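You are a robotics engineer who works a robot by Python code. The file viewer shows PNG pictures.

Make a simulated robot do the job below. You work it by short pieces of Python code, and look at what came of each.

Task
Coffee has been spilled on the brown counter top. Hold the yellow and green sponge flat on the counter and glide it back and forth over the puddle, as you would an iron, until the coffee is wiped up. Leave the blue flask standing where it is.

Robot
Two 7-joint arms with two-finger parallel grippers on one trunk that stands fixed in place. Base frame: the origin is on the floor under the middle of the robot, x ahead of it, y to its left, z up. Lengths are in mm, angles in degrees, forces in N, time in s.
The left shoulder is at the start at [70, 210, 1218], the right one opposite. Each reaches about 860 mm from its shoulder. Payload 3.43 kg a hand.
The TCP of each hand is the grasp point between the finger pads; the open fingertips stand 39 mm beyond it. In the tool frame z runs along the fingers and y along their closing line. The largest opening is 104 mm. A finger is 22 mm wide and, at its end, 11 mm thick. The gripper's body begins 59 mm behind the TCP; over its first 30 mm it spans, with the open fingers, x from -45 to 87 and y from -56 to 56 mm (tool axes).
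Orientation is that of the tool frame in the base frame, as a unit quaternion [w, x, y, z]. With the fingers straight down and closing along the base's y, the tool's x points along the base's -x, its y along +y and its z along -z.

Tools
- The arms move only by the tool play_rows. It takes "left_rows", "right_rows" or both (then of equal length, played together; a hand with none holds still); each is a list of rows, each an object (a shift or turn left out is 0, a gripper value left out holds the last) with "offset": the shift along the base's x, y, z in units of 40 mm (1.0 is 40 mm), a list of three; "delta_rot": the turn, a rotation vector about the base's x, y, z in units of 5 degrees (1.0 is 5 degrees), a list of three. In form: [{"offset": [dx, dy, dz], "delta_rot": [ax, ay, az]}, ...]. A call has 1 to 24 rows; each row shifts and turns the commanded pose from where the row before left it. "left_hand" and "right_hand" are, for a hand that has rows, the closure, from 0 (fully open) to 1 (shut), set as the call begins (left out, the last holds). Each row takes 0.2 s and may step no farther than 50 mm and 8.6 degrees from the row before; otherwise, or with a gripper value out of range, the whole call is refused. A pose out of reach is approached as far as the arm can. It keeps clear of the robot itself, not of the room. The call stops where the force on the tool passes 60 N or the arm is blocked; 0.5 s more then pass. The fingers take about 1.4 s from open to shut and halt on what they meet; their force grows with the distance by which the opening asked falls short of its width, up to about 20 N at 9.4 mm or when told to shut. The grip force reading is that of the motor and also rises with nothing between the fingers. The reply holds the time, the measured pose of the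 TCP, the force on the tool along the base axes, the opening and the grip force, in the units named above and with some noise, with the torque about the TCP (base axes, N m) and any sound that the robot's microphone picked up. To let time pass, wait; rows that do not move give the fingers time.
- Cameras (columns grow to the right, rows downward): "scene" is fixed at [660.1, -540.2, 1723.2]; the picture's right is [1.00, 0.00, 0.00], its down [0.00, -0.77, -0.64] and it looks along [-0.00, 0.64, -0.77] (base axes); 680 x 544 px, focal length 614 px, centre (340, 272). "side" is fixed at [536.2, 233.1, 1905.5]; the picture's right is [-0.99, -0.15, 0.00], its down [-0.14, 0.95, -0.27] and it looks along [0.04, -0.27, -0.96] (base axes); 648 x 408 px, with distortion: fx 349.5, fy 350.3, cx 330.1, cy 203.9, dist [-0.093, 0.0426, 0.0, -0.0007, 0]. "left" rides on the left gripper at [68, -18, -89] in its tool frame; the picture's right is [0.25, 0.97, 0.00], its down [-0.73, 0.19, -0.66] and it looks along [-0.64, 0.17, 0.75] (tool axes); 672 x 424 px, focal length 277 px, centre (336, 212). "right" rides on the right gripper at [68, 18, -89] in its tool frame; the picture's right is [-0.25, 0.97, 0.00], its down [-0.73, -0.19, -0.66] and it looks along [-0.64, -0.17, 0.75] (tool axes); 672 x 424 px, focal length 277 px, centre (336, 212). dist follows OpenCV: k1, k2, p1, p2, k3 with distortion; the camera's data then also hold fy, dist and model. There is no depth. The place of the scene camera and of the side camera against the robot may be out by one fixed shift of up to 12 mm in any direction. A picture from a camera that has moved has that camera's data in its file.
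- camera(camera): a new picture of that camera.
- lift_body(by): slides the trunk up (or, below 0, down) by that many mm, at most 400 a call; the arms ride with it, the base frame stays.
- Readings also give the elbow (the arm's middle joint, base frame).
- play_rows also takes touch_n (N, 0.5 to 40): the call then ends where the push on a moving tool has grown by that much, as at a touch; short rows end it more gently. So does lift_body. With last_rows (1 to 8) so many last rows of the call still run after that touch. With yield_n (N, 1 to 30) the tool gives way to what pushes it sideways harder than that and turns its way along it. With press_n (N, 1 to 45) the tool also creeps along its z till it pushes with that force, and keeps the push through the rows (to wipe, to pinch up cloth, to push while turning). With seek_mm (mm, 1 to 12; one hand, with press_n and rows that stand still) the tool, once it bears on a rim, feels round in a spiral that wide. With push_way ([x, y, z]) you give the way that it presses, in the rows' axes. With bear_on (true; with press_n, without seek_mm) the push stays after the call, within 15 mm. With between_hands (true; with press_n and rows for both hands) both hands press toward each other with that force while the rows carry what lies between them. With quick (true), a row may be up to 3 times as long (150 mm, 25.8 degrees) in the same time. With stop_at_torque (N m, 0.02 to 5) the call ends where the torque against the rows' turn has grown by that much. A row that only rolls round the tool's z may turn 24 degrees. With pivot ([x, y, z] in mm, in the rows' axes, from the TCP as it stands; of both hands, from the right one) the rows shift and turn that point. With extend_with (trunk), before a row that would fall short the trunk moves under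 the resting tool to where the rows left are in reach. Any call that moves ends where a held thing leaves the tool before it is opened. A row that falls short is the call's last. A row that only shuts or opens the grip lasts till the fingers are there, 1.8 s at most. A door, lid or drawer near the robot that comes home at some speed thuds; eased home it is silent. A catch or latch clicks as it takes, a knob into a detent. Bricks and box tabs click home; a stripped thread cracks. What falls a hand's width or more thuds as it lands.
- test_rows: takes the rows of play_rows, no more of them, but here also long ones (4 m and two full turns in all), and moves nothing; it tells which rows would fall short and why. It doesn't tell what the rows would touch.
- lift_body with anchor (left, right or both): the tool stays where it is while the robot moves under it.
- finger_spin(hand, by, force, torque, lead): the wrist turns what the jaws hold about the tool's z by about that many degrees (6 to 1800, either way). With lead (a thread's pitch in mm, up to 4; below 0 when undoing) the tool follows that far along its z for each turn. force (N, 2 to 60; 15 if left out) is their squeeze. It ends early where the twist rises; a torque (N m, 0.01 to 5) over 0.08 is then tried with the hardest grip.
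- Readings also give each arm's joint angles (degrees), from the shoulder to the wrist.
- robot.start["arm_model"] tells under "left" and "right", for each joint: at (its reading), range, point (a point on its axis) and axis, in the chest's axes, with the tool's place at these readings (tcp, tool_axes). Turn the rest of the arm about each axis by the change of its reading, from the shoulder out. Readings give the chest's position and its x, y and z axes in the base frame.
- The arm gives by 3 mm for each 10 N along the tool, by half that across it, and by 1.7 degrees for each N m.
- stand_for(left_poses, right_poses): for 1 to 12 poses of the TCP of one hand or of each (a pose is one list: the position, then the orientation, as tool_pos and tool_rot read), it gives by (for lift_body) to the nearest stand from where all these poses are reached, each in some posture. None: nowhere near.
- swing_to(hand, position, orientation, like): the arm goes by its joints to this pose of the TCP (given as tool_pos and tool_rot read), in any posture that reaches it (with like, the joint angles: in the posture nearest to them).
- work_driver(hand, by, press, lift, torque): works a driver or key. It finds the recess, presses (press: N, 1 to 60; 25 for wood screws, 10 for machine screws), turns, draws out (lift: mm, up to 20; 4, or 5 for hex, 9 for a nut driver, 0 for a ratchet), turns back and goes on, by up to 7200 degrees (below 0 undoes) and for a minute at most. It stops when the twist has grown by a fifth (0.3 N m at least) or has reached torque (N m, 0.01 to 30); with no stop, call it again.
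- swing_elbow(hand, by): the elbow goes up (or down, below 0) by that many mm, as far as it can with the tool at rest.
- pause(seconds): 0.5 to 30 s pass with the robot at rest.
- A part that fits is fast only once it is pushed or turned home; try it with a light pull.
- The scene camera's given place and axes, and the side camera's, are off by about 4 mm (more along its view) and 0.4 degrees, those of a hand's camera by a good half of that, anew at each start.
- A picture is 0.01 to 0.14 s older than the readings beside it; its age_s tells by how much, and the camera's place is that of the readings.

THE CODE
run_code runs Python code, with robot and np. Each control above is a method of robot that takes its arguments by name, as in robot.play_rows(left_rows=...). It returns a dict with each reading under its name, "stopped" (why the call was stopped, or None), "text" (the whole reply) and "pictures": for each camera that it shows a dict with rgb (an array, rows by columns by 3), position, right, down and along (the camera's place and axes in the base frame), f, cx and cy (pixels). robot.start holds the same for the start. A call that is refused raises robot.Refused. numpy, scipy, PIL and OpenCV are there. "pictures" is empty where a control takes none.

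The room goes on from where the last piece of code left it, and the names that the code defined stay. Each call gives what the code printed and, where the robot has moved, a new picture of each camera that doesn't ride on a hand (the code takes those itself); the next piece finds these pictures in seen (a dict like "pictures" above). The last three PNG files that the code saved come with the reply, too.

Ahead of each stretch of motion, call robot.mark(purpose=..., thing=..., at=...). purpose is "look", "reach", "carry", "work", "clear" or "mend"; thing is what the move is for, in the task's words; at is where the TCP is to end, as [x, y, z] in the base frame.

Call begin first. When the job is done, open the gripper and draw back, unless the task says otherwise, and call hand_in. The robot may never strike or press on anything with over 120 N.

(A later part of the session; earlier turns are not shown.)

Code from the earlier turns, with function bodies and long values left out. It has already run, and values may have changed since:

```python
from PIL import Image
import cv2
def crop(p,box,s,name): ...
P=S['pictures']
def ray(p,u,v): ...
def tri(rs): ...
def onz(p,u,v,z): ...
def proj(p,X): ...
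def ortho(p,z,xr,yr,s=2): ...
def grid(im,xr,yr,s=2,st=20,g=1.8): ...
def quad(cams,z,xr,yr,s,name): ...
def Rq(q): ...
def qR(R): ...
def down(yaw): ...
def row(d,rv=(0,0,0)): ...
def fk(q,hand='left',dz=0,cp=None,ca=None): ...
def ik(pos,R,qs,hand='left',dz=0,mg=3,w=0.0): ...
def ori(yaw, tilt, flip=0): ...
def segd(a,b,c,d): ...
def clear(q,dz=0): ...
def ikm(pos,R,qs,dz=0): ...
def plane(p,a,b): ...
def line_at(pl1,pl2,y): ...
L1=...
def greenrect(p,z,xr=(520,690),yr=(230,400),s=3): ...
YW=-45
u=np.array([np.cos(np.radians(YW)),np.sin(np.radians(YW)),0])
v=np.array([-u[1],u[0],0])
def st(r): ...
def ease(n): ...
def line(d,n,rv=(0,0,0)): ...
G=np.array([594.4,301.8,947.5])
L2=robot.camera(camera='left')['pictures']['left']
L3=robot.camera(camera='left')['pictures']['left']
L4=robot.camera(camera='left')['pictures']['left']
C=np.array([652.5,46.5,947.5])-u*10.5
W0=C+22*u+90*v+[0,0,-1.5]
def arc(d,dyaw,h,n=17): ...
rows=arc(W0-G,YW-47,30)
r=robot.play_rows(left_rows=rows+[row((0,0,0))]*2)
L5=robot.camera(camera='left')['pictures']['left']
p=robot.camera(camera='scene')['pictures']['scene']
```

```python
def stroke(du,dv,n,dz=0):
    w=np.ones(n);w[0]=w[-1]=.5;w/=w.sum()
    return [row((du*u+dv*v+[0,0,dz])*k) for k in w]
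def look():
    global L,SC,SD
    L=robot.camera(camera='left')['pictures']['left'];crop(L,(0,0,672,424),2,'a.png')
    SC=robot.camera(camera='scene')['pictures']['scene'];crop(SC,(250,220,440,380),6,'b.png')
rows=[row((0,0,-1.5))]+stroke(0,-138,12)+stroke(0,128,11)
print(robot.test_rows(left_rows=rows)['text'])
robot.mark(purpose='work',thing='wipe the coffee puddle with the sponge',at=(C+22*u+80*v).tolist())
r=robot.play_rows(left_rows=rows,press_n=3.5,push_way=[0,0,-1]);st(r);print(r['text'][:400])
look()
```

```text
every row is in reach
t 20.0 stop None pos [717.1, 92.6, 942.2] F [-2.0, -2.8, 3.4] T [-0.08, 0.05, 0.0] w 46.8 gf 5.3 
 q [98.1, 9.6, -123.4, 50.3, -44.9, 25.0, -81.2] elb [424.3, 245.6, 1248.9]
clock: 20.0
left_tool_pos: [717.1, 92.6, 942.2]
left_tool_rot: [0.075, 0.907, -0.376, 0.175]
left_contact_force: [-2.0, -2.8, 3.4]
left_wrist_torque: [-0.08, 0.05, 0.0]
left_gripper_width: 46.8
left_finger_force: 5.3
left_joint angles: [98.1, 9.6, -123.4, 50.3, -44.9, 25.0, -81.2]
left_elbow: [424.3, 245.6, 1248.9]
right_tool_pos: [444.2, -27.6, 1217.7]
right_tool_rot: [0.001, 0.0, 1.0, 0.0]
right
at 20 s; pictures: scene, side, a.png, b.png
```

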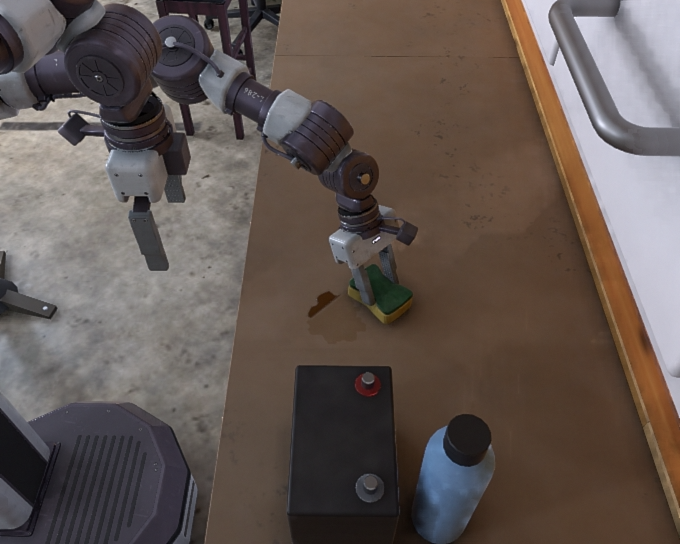

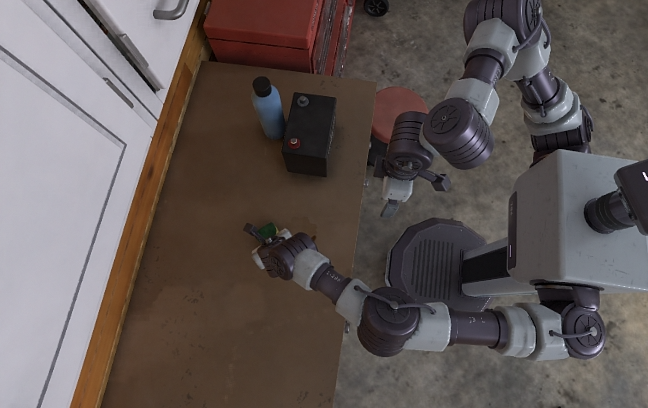

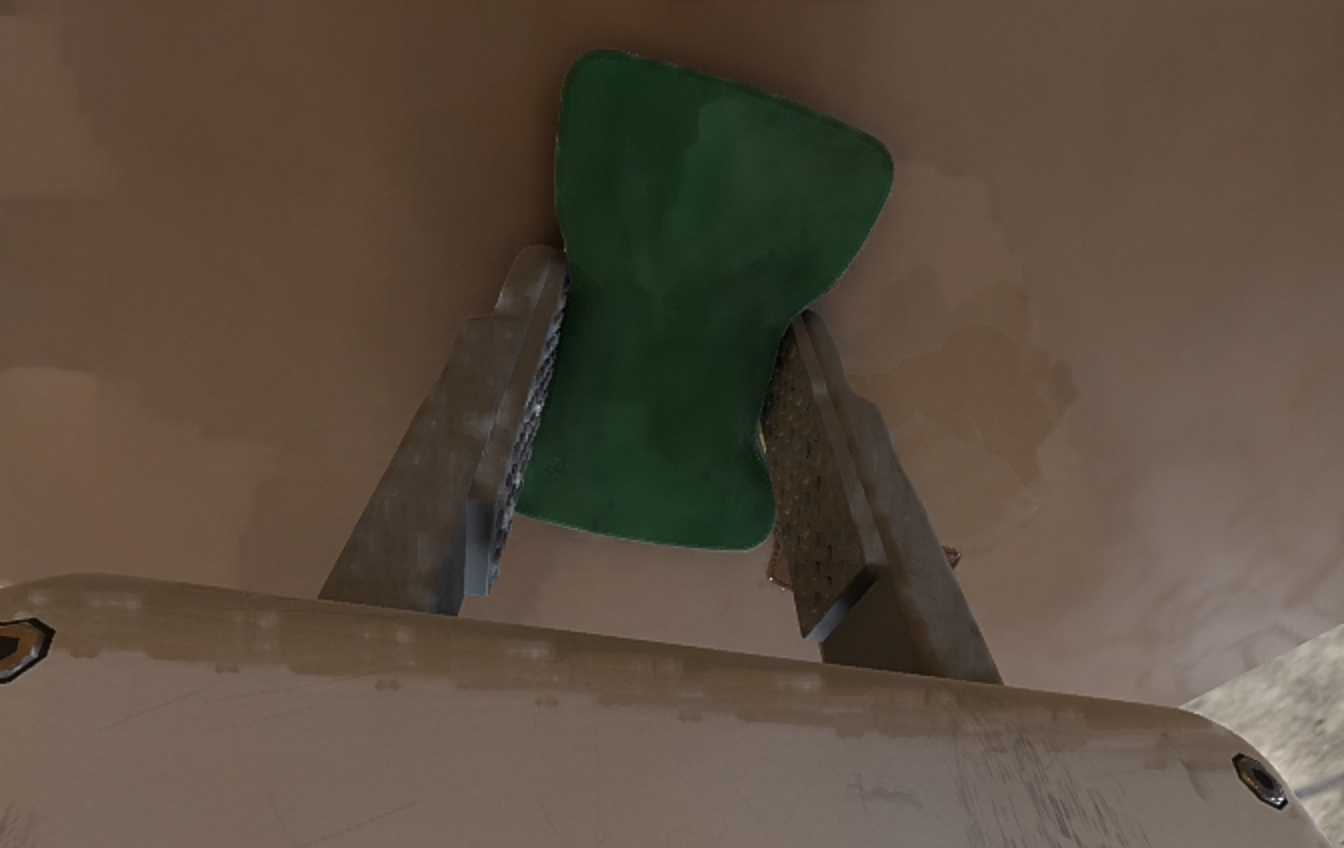

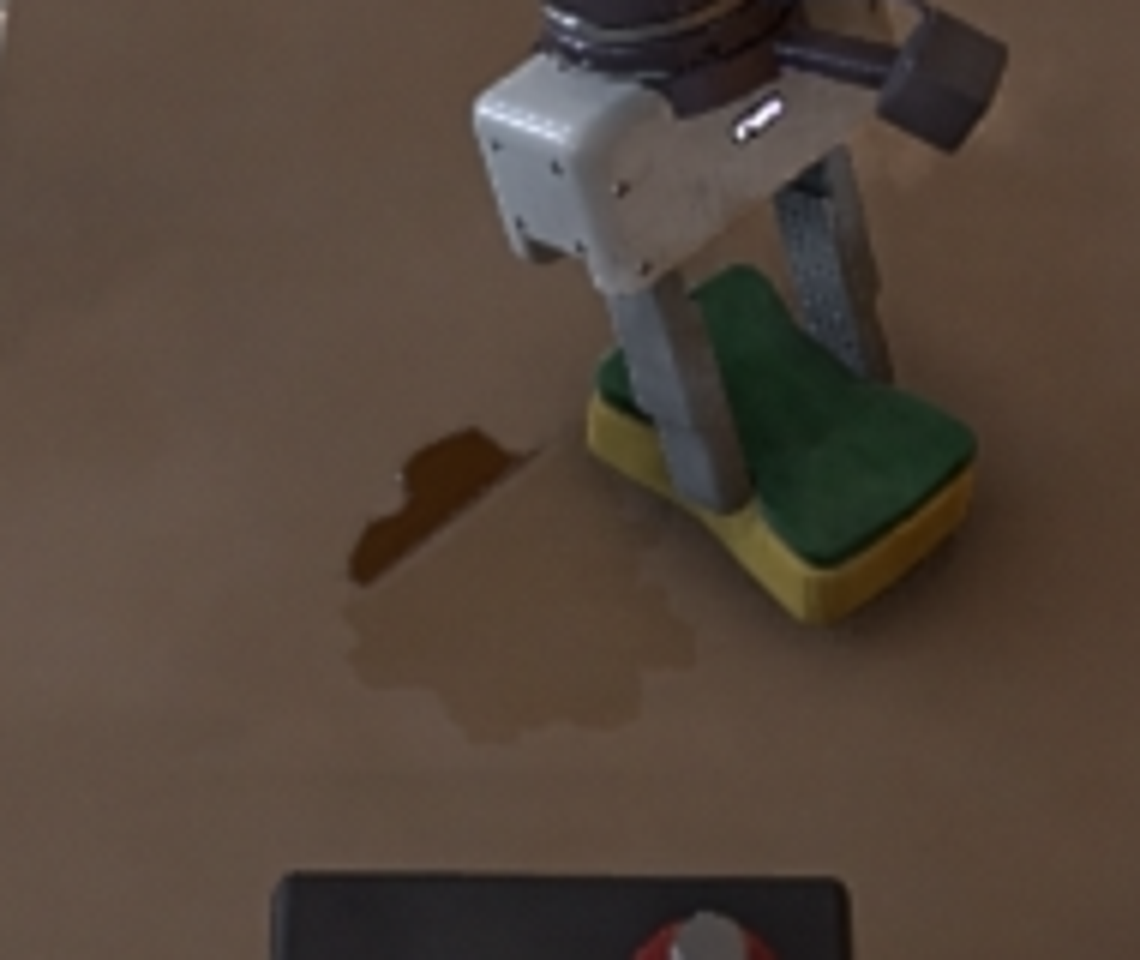

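```python
def polyrows(pts,n):
    # rounded path through (u,v) points, evenly spaced rows
    pts=np.array(pts,float);d=np.r_[0,np.cumsum(np.linalg.norm(np.diff(pts,axis=0),axis=1))]
    w=np.ones(n);w[0]=w[-1]=.5;s=np.r_[0,np.cumsum(w)]/w.sum()*d[-1]
    q=np.stack([np.interp(s,d,pts[:,0]),np.interp(s,d,pts[:,1])],1)
    return [row(a*u+b*v) for a,b in np.diff(q,axis=0)]
rows=polyrows([(22,80),(-8,76),(-20,58),(-20,-52)],13)+polyrows([(-20,-52),(-16,75)],11)
print(robot.test_rows(left_rows=rows)['text'])
robot.mark(purpose='work',thing='wipe the coffee puddle with the sponge',at=(C-16*u+75*v+[0,0,-5]).tolist())
r=robot.play_rows(left_rows=rows,press_n=3.2,push_way=[0,0,-1]);st(r);print(r['right_contact_force'])
look()
```

```text
every row is in reach
t 25.1 stop None pos [688.0, 116.9, 942.8] F [-0.9, -0.8, 2.8] T [-0.08, 0.03, -0.02] w 46.8 gf 4.7 
 q [99.7, 18.1, -119.3, 64.5, -46.7, 17.2, -80.2] elb [413.0, 295.0, 1256.4]
[-0.8, -0.2, -0.4]
at 25 s; pictures: scene, side, a.png, b.png
```

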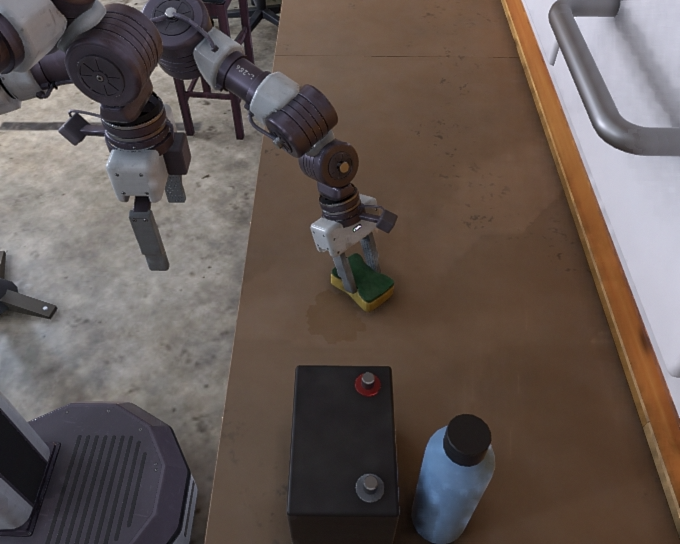

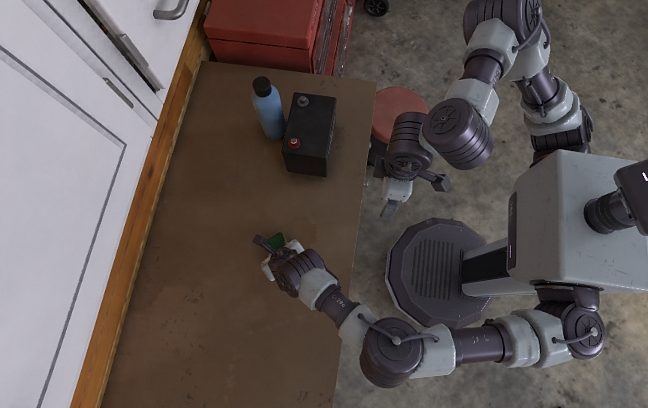

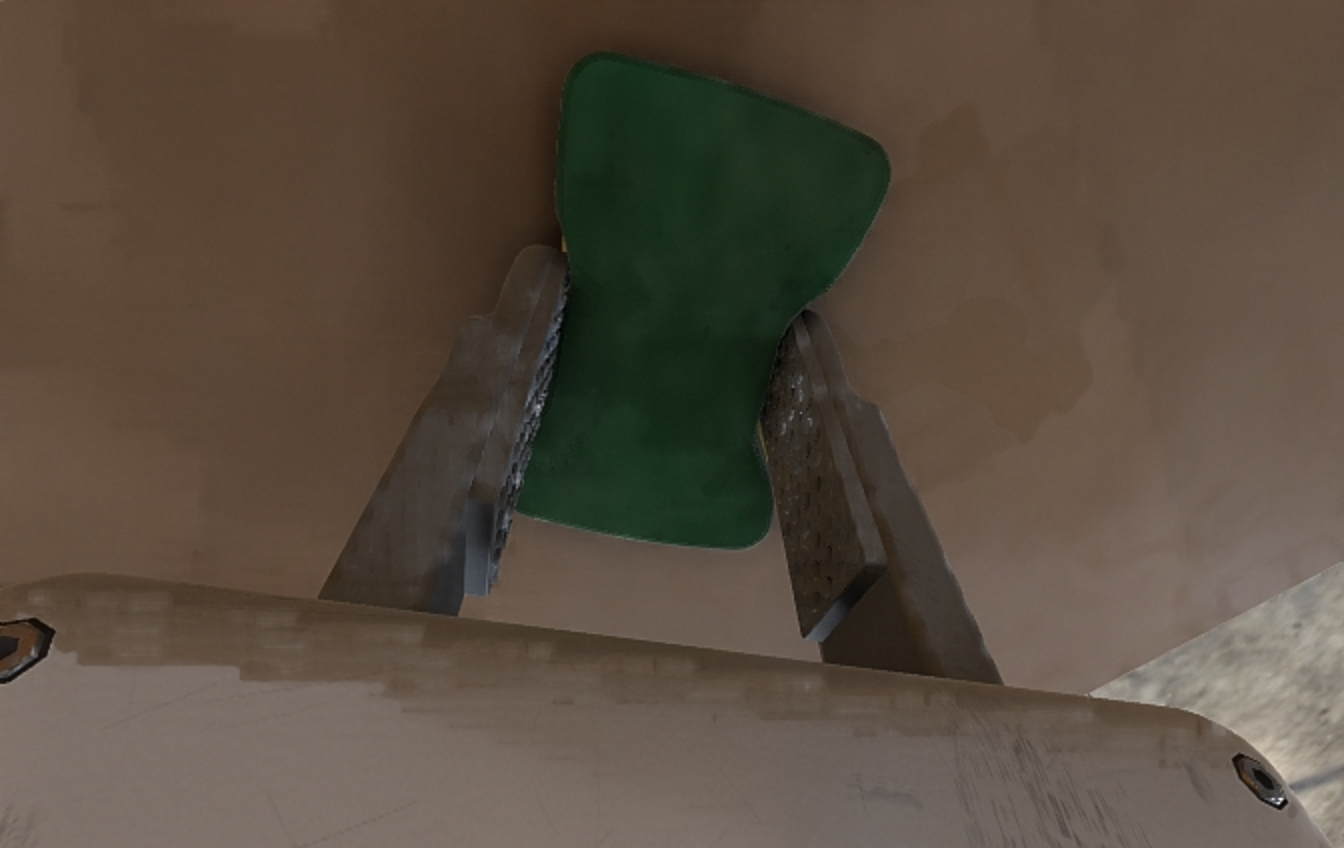

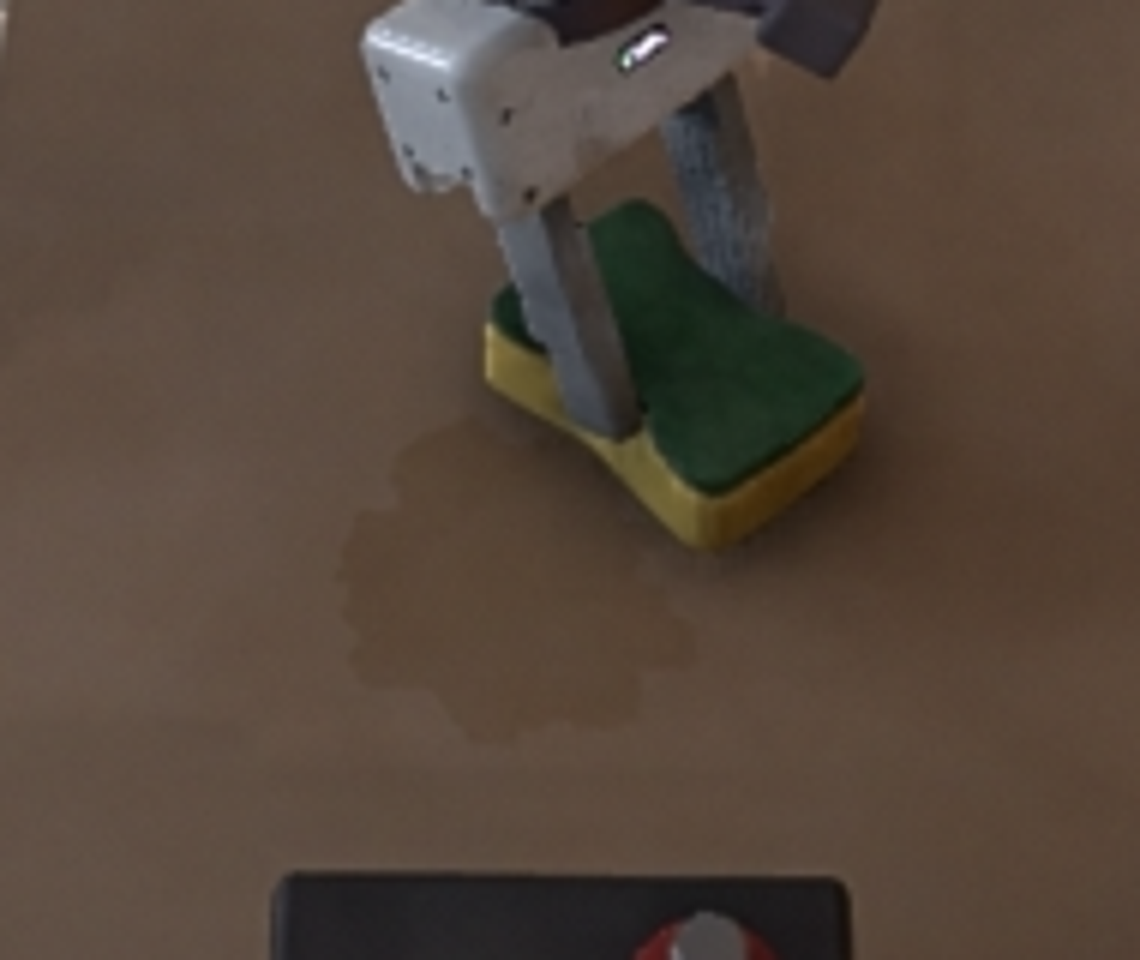

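```python
def avg(cam,n=6):
    ps=[robot.camera(camera=cam)['pictures'][cam] for _ in range(n)]
    p=dict(ps[0]);p['rgb']=np.mean([q['rgb'].astype(np.float32) for q in ps],0);return p
def film(p,name):
    xr=(540,780);yr=(-40,180)
    im=ortho(p,898,xr,yr,3).astype(np.float32)
    k=cv2.GaussianBlur(im[...,2]/np.maximum(im[...,0],1),(0,0),3)
    g=np.clip((k-.52)/(.72-.52)*255,0,255).astype(np.uint8)
    out=np.hstack([grid(np.dstack([g]*3),xr,yr,3,g=1),grid(im,xr,yr,3,g=2)])
    Image.fromarray(out).save(name)
    def at(x,y):
        i=int((yr[1]-y)*3);j=int((x-xr[0])*3);return im[i-12:i+12,j-12:j+12].mean((0,1))
    for x,y in [(632,85),(650,55),(630,40),(670,22),(590,50),(650,-15),(720,20)]:
        c=at(x,y);print((x,y),c,round(float(c[2]/c[0]),3))
F1=avg('scene');film(F1,'a.png')
```

```text
(632, 85) [86.5 68.4 53. ] 0.612
(650, 55) [87.3 68.3 53. ] 0.607
(630, 40) [89.1 70.1 54.6] 0.613
(670, 22) [88.4 69.1 54.2] 0.614
(590, 50) [95.3 77.9 65.2] 0.684
(650, -15) [92.2 75.2 62.6] 0.679
(720, 20) [91.8 73.  59.9] 0.653
at 25 s; pictures: a.png
```

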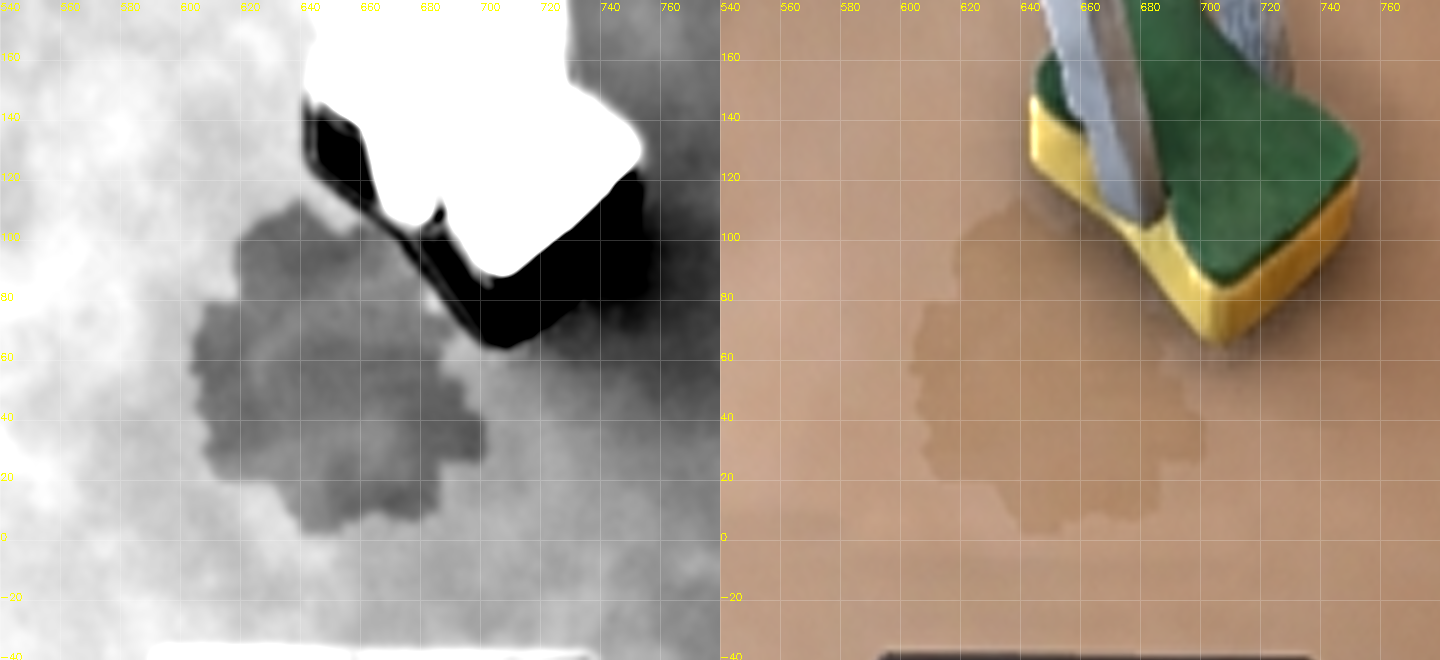

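```python
rowsA=polyrows([(-16,75),(-17,-56)],10)+polyrows([(-17,-56),(0,-40),(2,62)],10)
rowsB=polyrows([(2,62),(20,42),(20,-54)],10)+polyrows([(20,-54),(8,90)],11)
print(robot.test_rows(left_rows=rowsA)['text'])
robot.mark(purpose='work',thing='wipe the coffee puddle with the sponge',at=(C+8*u+90*v+[0,0,-5]).tolist())
r=robot.play_rows(left_rows=rowsA,press_n=3.5,push_way=[0,0,-1]);st(r)
if r['stopped'] is None:
    r=robot.play_rows(left_rows=rowsB,press_n=3.5,push_way=[0,0,-1]);st(r)
look();F2=avg('scene');film(F2,'c.png')
```

```text
every row is in reach
t 29.5 stop None pos [691.3, 95.4, 943.2] F [-1.5, -1.7, 2.5] T [-0.1, 0.01, -0.05] w 46.8 gf 4.7 
 q [98.6, 15.2, -117.7, 61.9, -47.9, 16.9, -80.1] elb [419.8, 278.8, 1254.6]
t 34.2 stop None pos [715.3, 109.8, 942.8] F [-1.5, -2.0, 3.9] T [-0.12, 0.02, -0.02] w 46.8 gf 4.4 
 q [97.3, 12.4, -119.4, 51.2, -48.1, 22.9, -85.2] elb [424.2, 260.0, 1246.3]
(632, 85) [91.1 73.1 58.9] 0.646
(650, 55) [91.1 72.2 58. ] 0.637
(630, 40) [92.1 73.4 59.1] 0.642
(670, 22) [91.4 73.4 59.5] 0.651
(590, 50) [95.  77.2 64.6] 0.68
(650, -15) [91.9 74.8 62.3] 0.678
(720, 20) [91.9 73.6 60.1] 0.654
at 34 s; pictures: scene, side, a.png, b.png, c.png
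```

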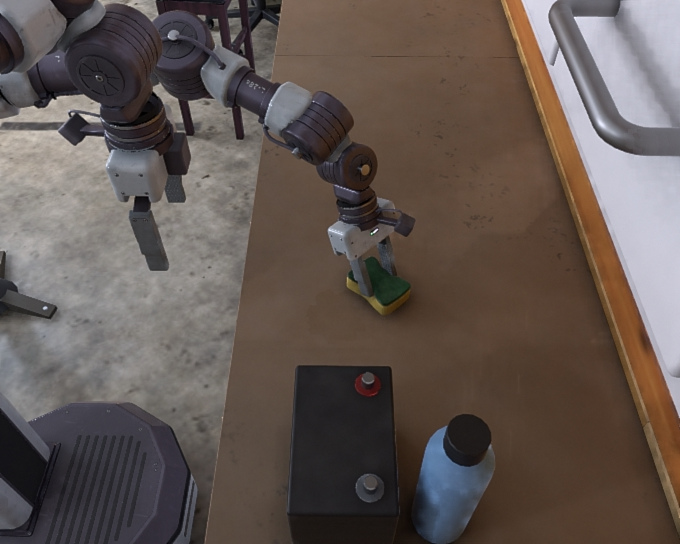

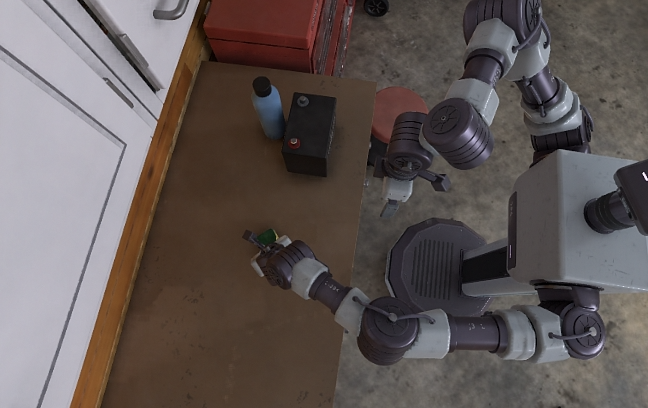

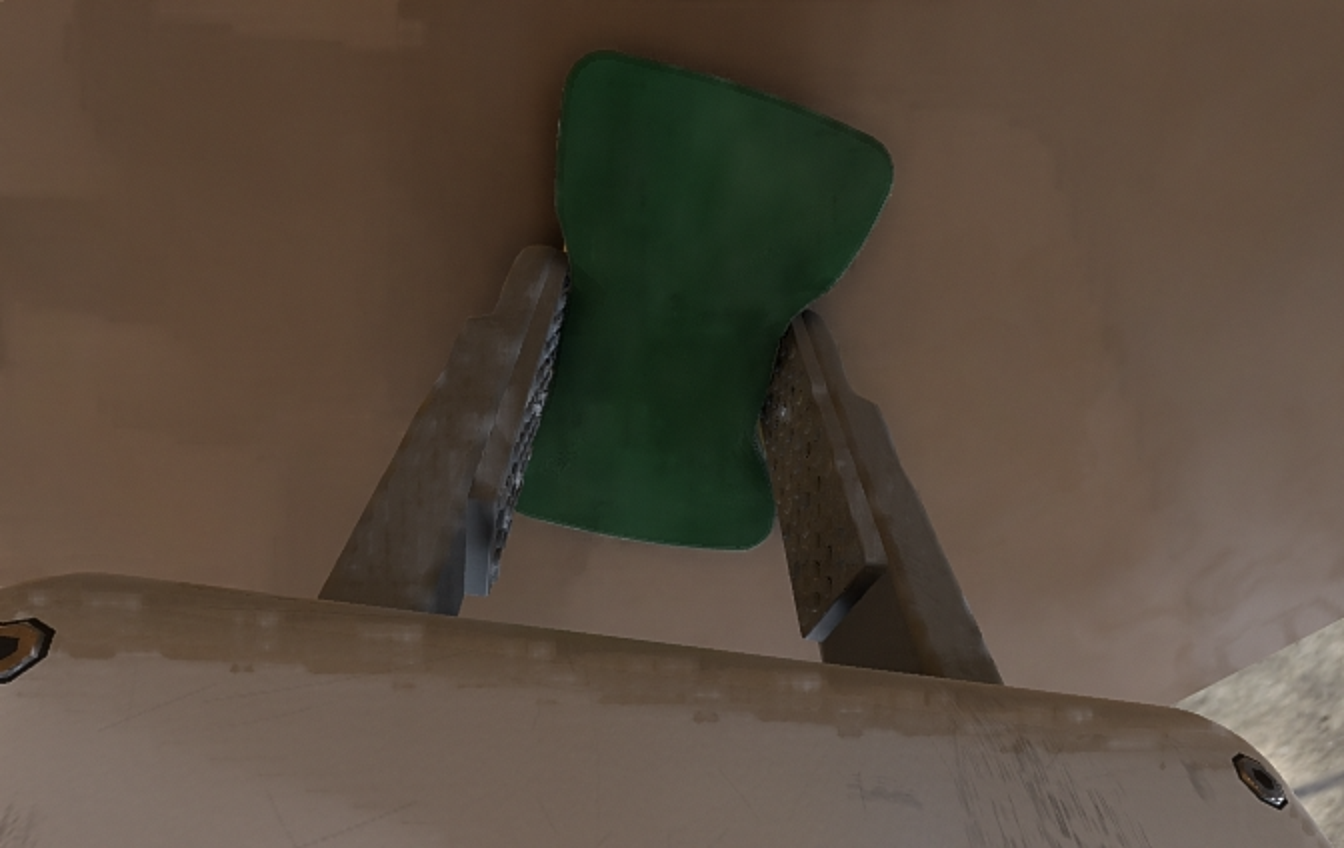

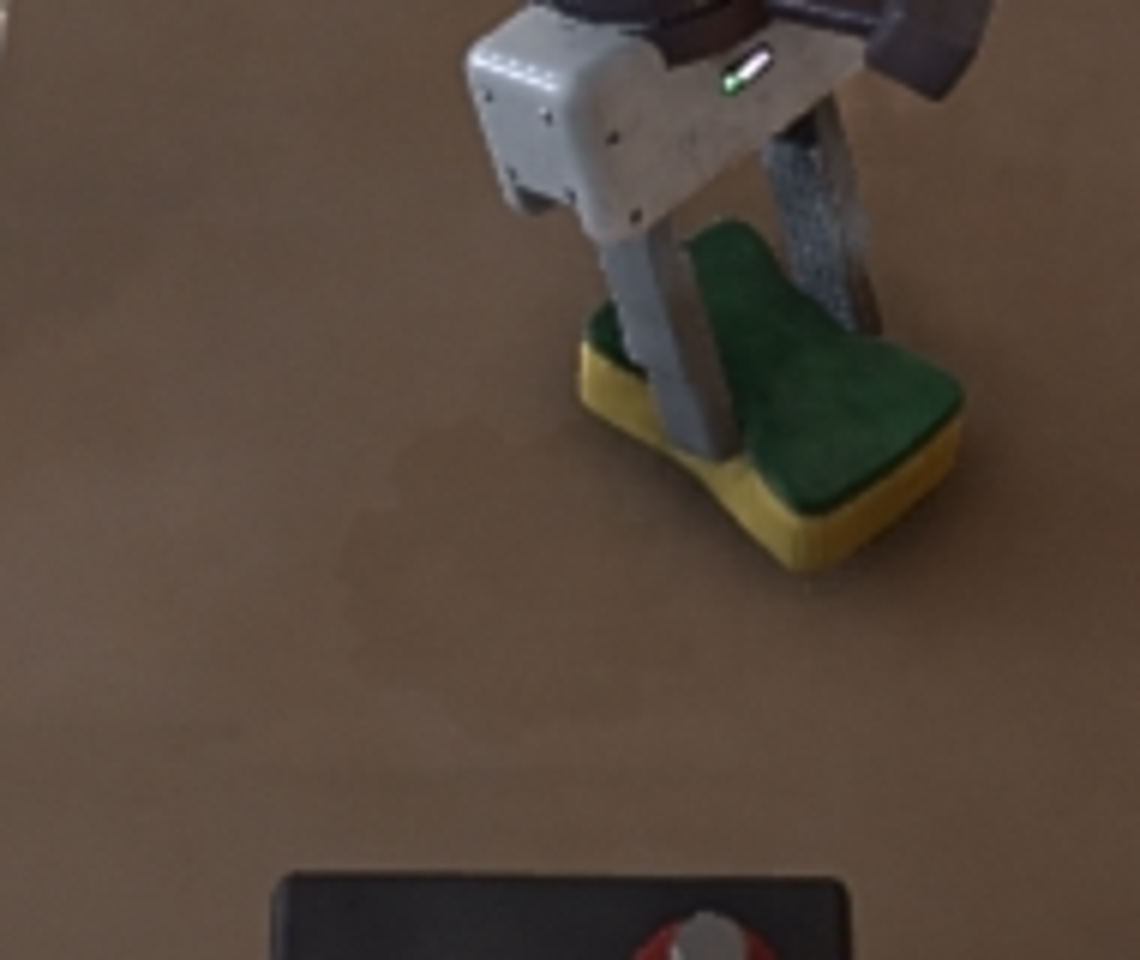

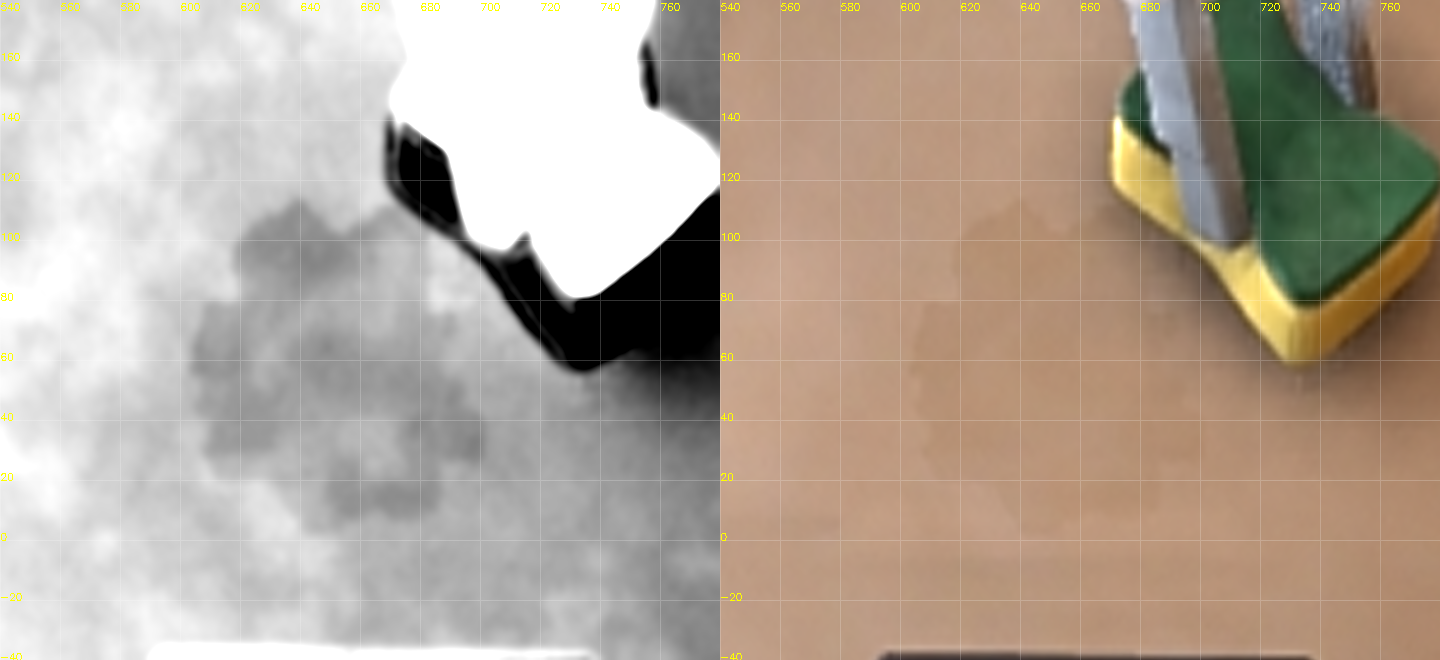

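```python
rowsA=polyrows([(8,90),(18,45),(18,-54)],11)+polyrows([(18,-54),(4,60)],10)
rowsB=polyrows([(4,60),(-14,42),(-15,-54)],10)+polyrows([(-15,-54),(-14,95)],12)
robot.mark(purpose='work',thing='wipe the coffee puddle with the sponge',at=(C-14*u+95*v+[0,0,-5]).tolist())
r=robot.play_rows(left_rows=rowsA,press_n=3.5,push_way=[0,0,-1]);st(r)
if r['stopped'] is None:
    r=robot.play_rows(left_rows=rowsB,press_n=3.5,push_way=[0,0,-1]);st(r)
look();F3=avg('scene');film(F3,'c.png')
```

```text
t 38.7 stop None pos [691.7, 91.5, 942.2] F [-1.9, -1.7, 3.3] T [-0.06, 0.07, -0.03] w 46.8 gf 4.2 
 q [97.8, 15.2, -115.2, 61.4, -49.9, 15.6, -81.3] elb [419.5, 276.2, 1247.7]
t 43.5 stop None pos [701.4, 129.4, 941.9] F [-1.4, -1.2, 3.7] T [-0.11, 0.06, -0.02] w 46.8 gf 4.6 
 q [97.3, 17.4, -115.8, 57.3, -50.2, 18.8, -86.6] elb [419.5, 288.6, 1247.6]
(632, 85) [93.6 76.4 63.4] 0.678
(650, 55) [93.8 75.6 61.7] 0.658
(630, 40) [94.3 76.2 62.4] 0.661
(670, 22) [93.6 75.8 63. ] 0.673
(590, 50) [95.7 78.1 65.1] 0.68
(650, -15) [92.6 75.2 62.6] 0.676
(720, 20) [93.3 74.5 61.1] 0.655
at 44 s; pictures: scene, side, a.png, b.png, c.png
```

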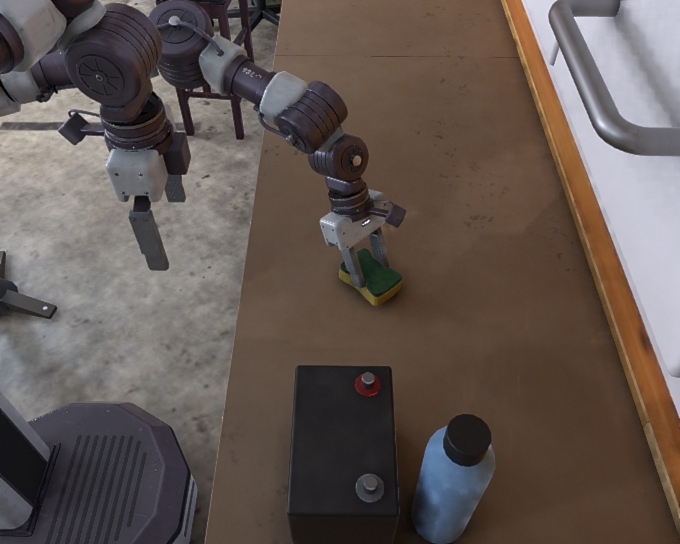

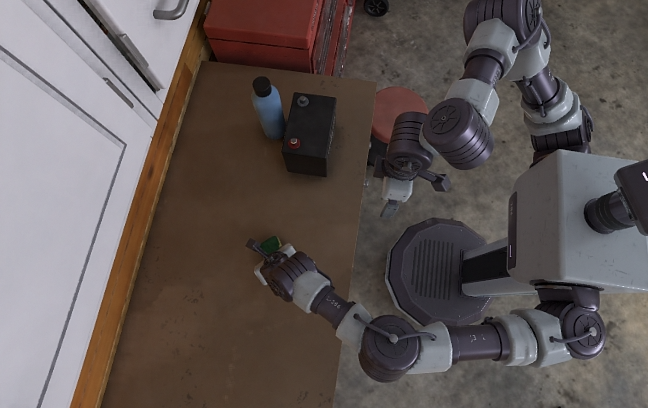

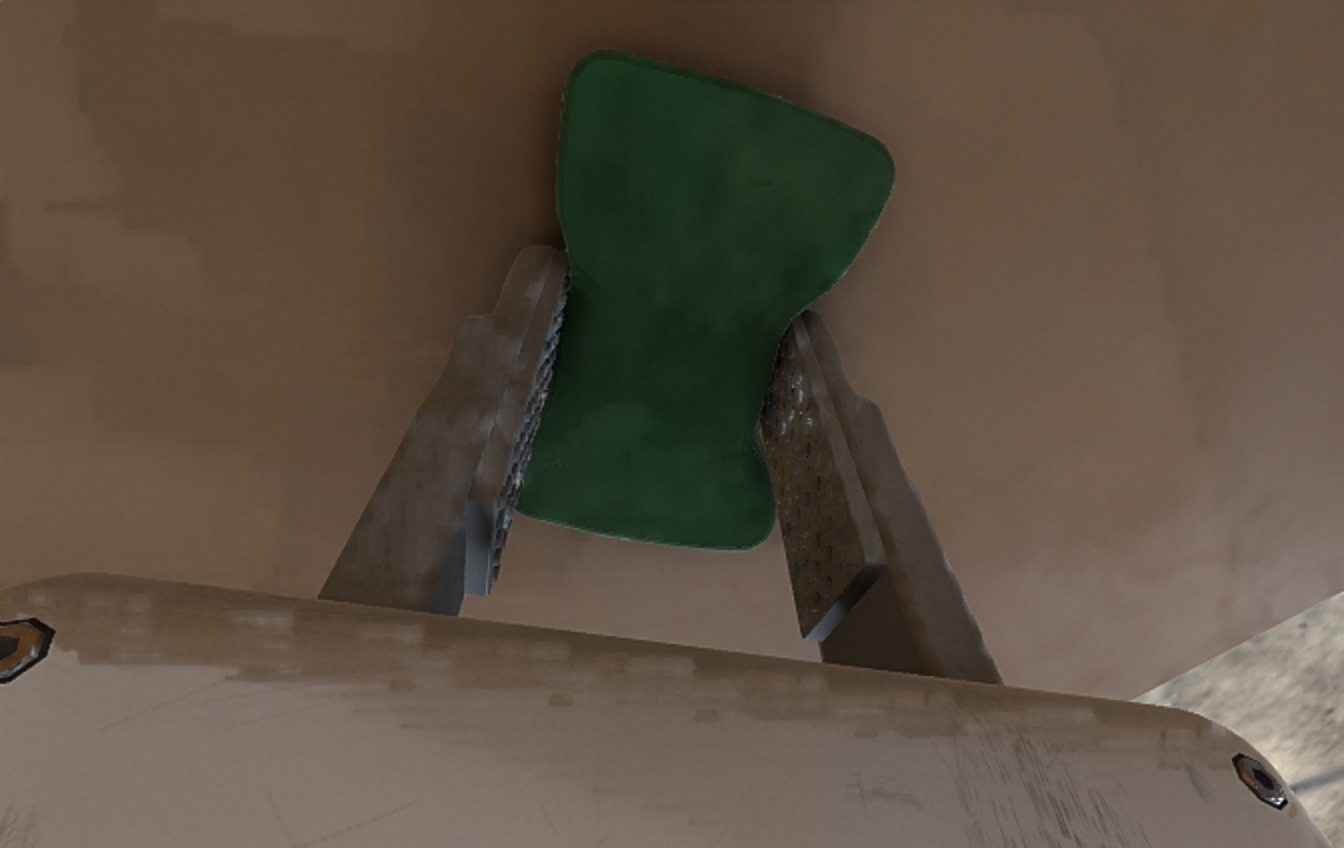

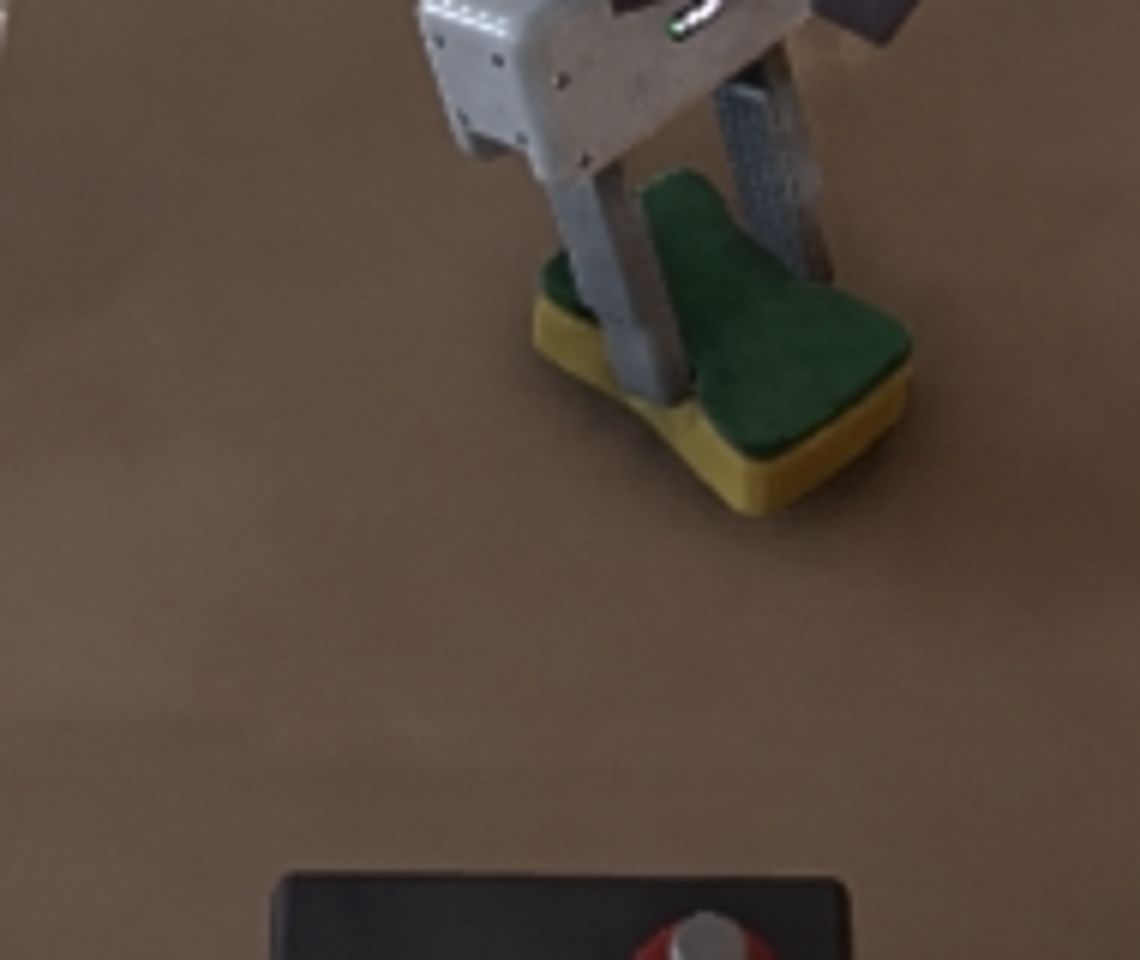

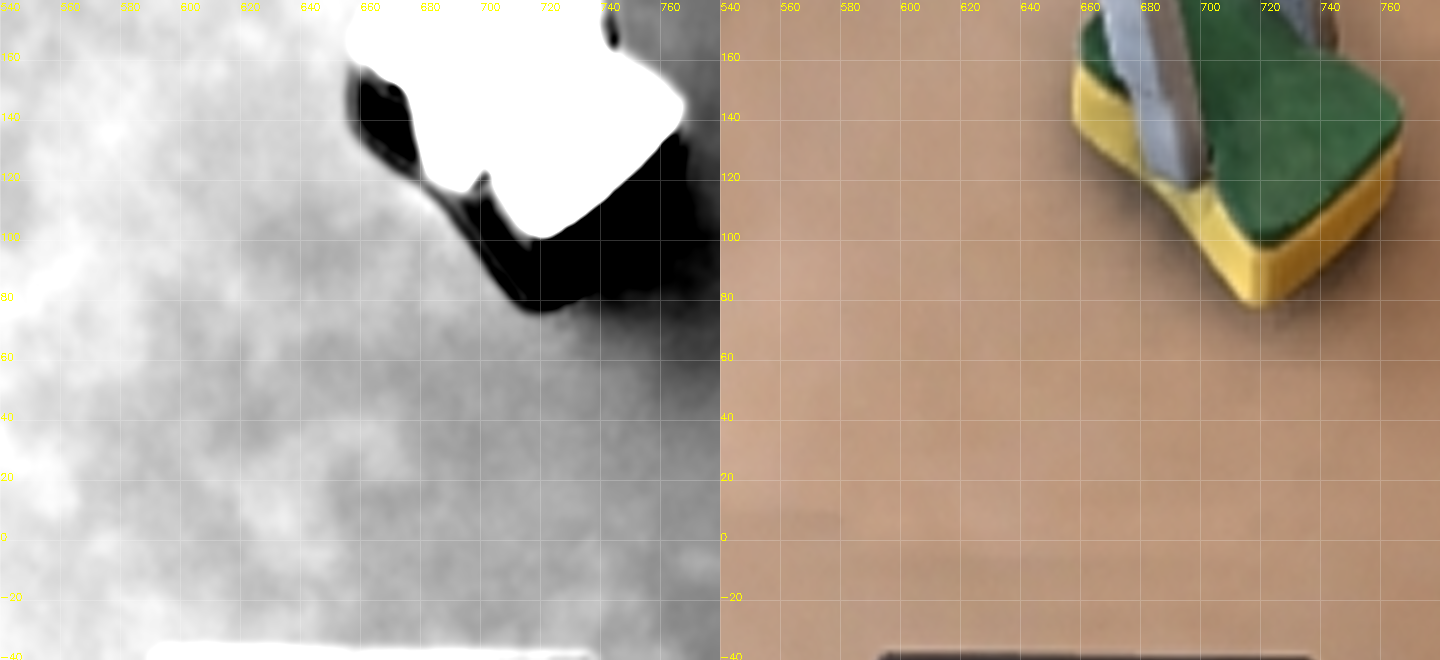

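```python
cur=np.array(r['left_tool_pos'])
E=np.array([594.6,301.2,947.0])
rows=arc(E-cur,47-YW,32)
print(robot.test_rows(left_rows=rows)['text'])
robot.mark(purpose='carry',thing='yellow and green sponge',at=E.tolist())
r=robot.play_rows(left_rows=rows);st(r)
L=robot.camera(camera='left')['pictures']['left'];crop(L,(0,0,672,424),2,'a.png')
p=robot.camera(camera='scene')['pictures']['scene'];crop(p,(250,150,440,370),5,'b.png')
```

```text
every row is in reach
t 48.1 stop None pos [597.7, 303.7, 947.0] F [-0.5, 0.4, 0.8] T [0.0, 0.01, -0.01] w 46.8 gf 4.8 
 q [104.8, 32.5, -119.8, 89.0, -73.4, -8.7, 12.4] elb [377.1, 377.9, 1281.6]
at 48 s; pictures: scene, side, a.png, b.png
```

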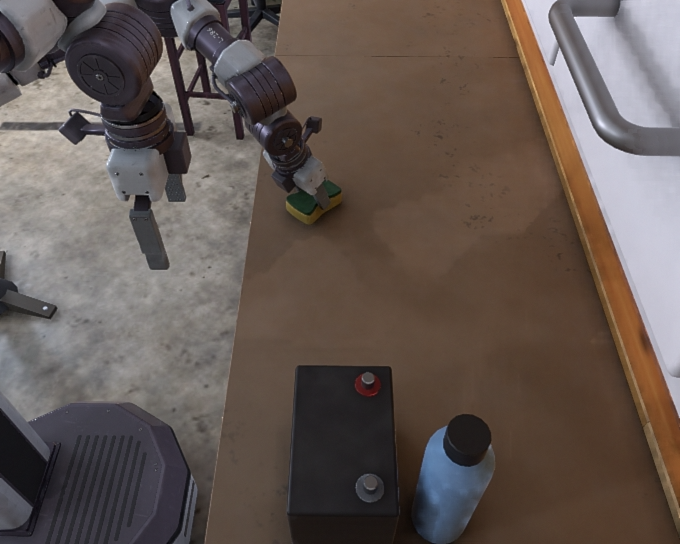

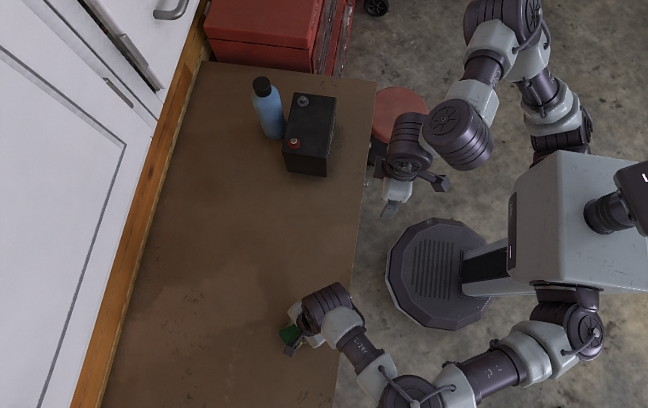

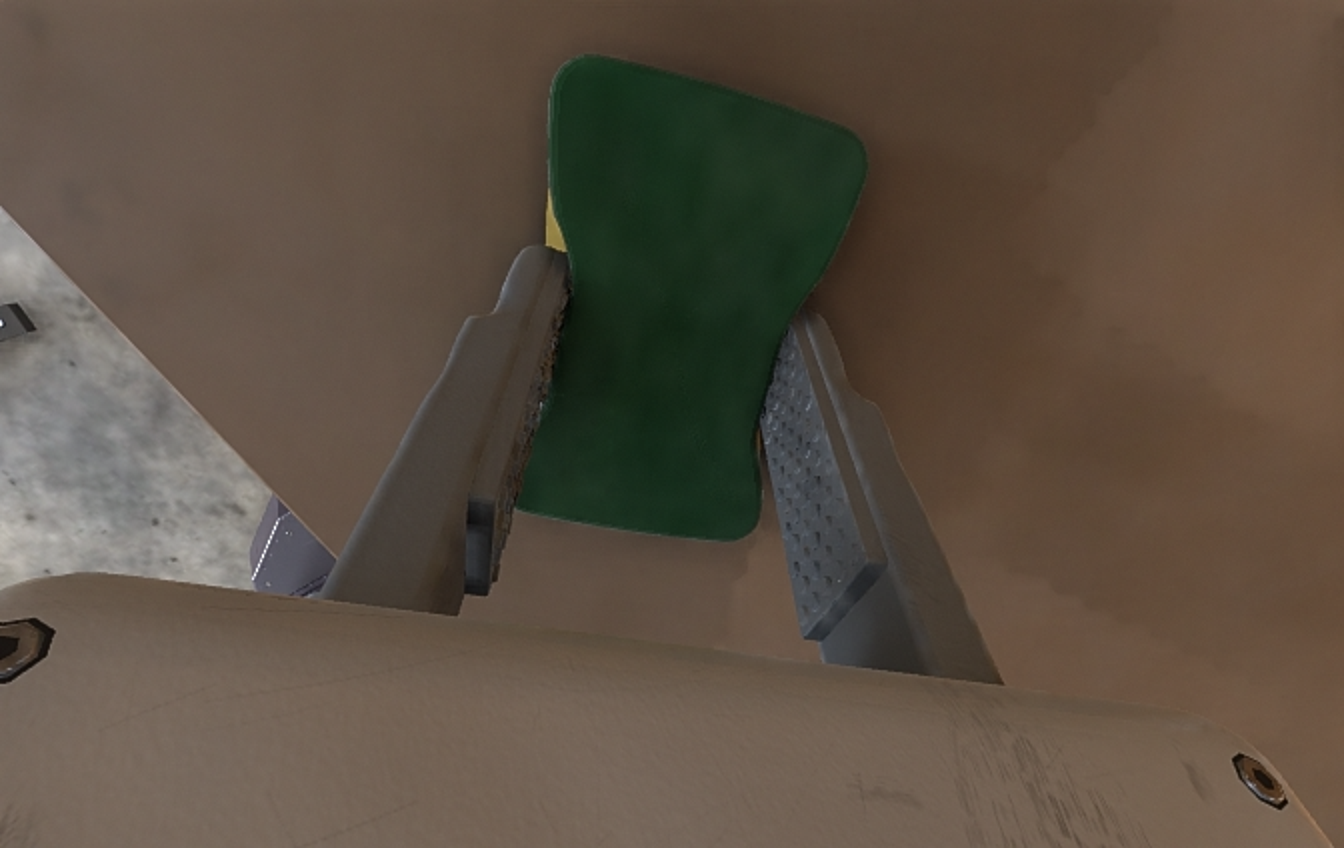

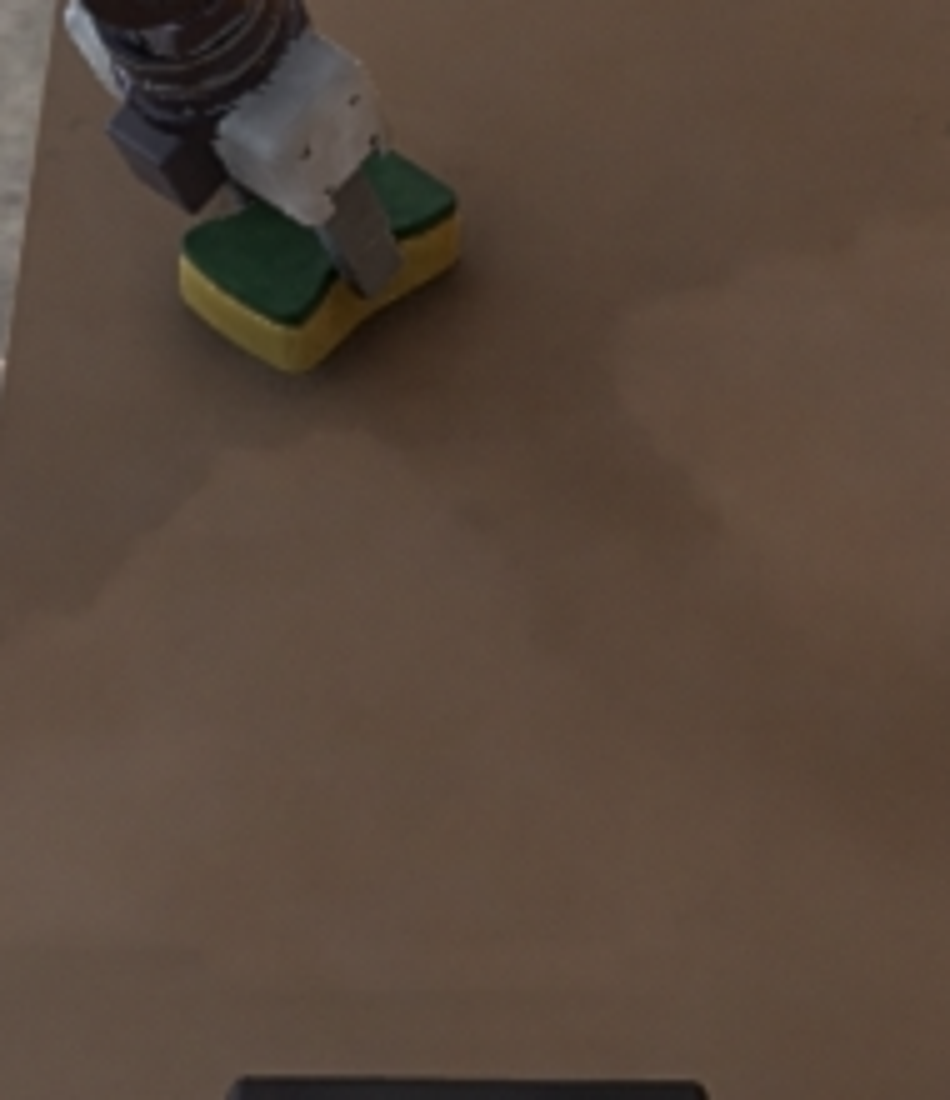

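```python
d=np.array([-42,-30,150.])
rows=[row((0,0,0))]*4+line(d,7)
print(robot.test_rows(left_rows=rows)['text'])
robot.mark(purpose='clear',thing='yellow and green sponge',at=(np.array(r['left_tool_pos'])+d).tolist())
r=robot.play_rows(left_rows=rows,left_hand=0.0);st(r)
F4=avg('scene');film(F4,'a.png')
Rr=robot.camera(camera='right')['pictures']['right'];crop(Rr,(0,0,672,424),2,'b.png')
df=np.abs(F4['rgb']-P['scene']['rgb'].astype(np.float32)).max(2)
Image.fromarray(np.clip(df*6,0,255).astype(np.uint8)).resize((1020,816)).save('c.png')
```

```text
every row is in reach
t 51.7 stop None pos [557.4, 273.2, 1095.8] F [-0.2, -0.5, 1.2] T [0.01, -0.01, 0.0] w 103.6 gf 0.1 
 q [130.8, 27.9, -129.1, 102.8, -74.7, 10.4, 22.7] elb [327.1, 354.5, 1413.8]
(632, 85) [95.5 76.6 63.4] 0.664
(650, 55) [95.  75.7 61.5] 0.647
(630, 40) [93.7 75.1 61.2] 0.653
(670, 22) [95.9 77.1 63.9] 0.667
(590, 50) [96.3 77.8 64.5] 0.67
(650, -15) [93.7 76.1 63.2] 0.674
(720, 20) [97.1 77.2 63.1] 0.65
at 52 s; pictures: scene, side, a.png, b.png, c.png
```

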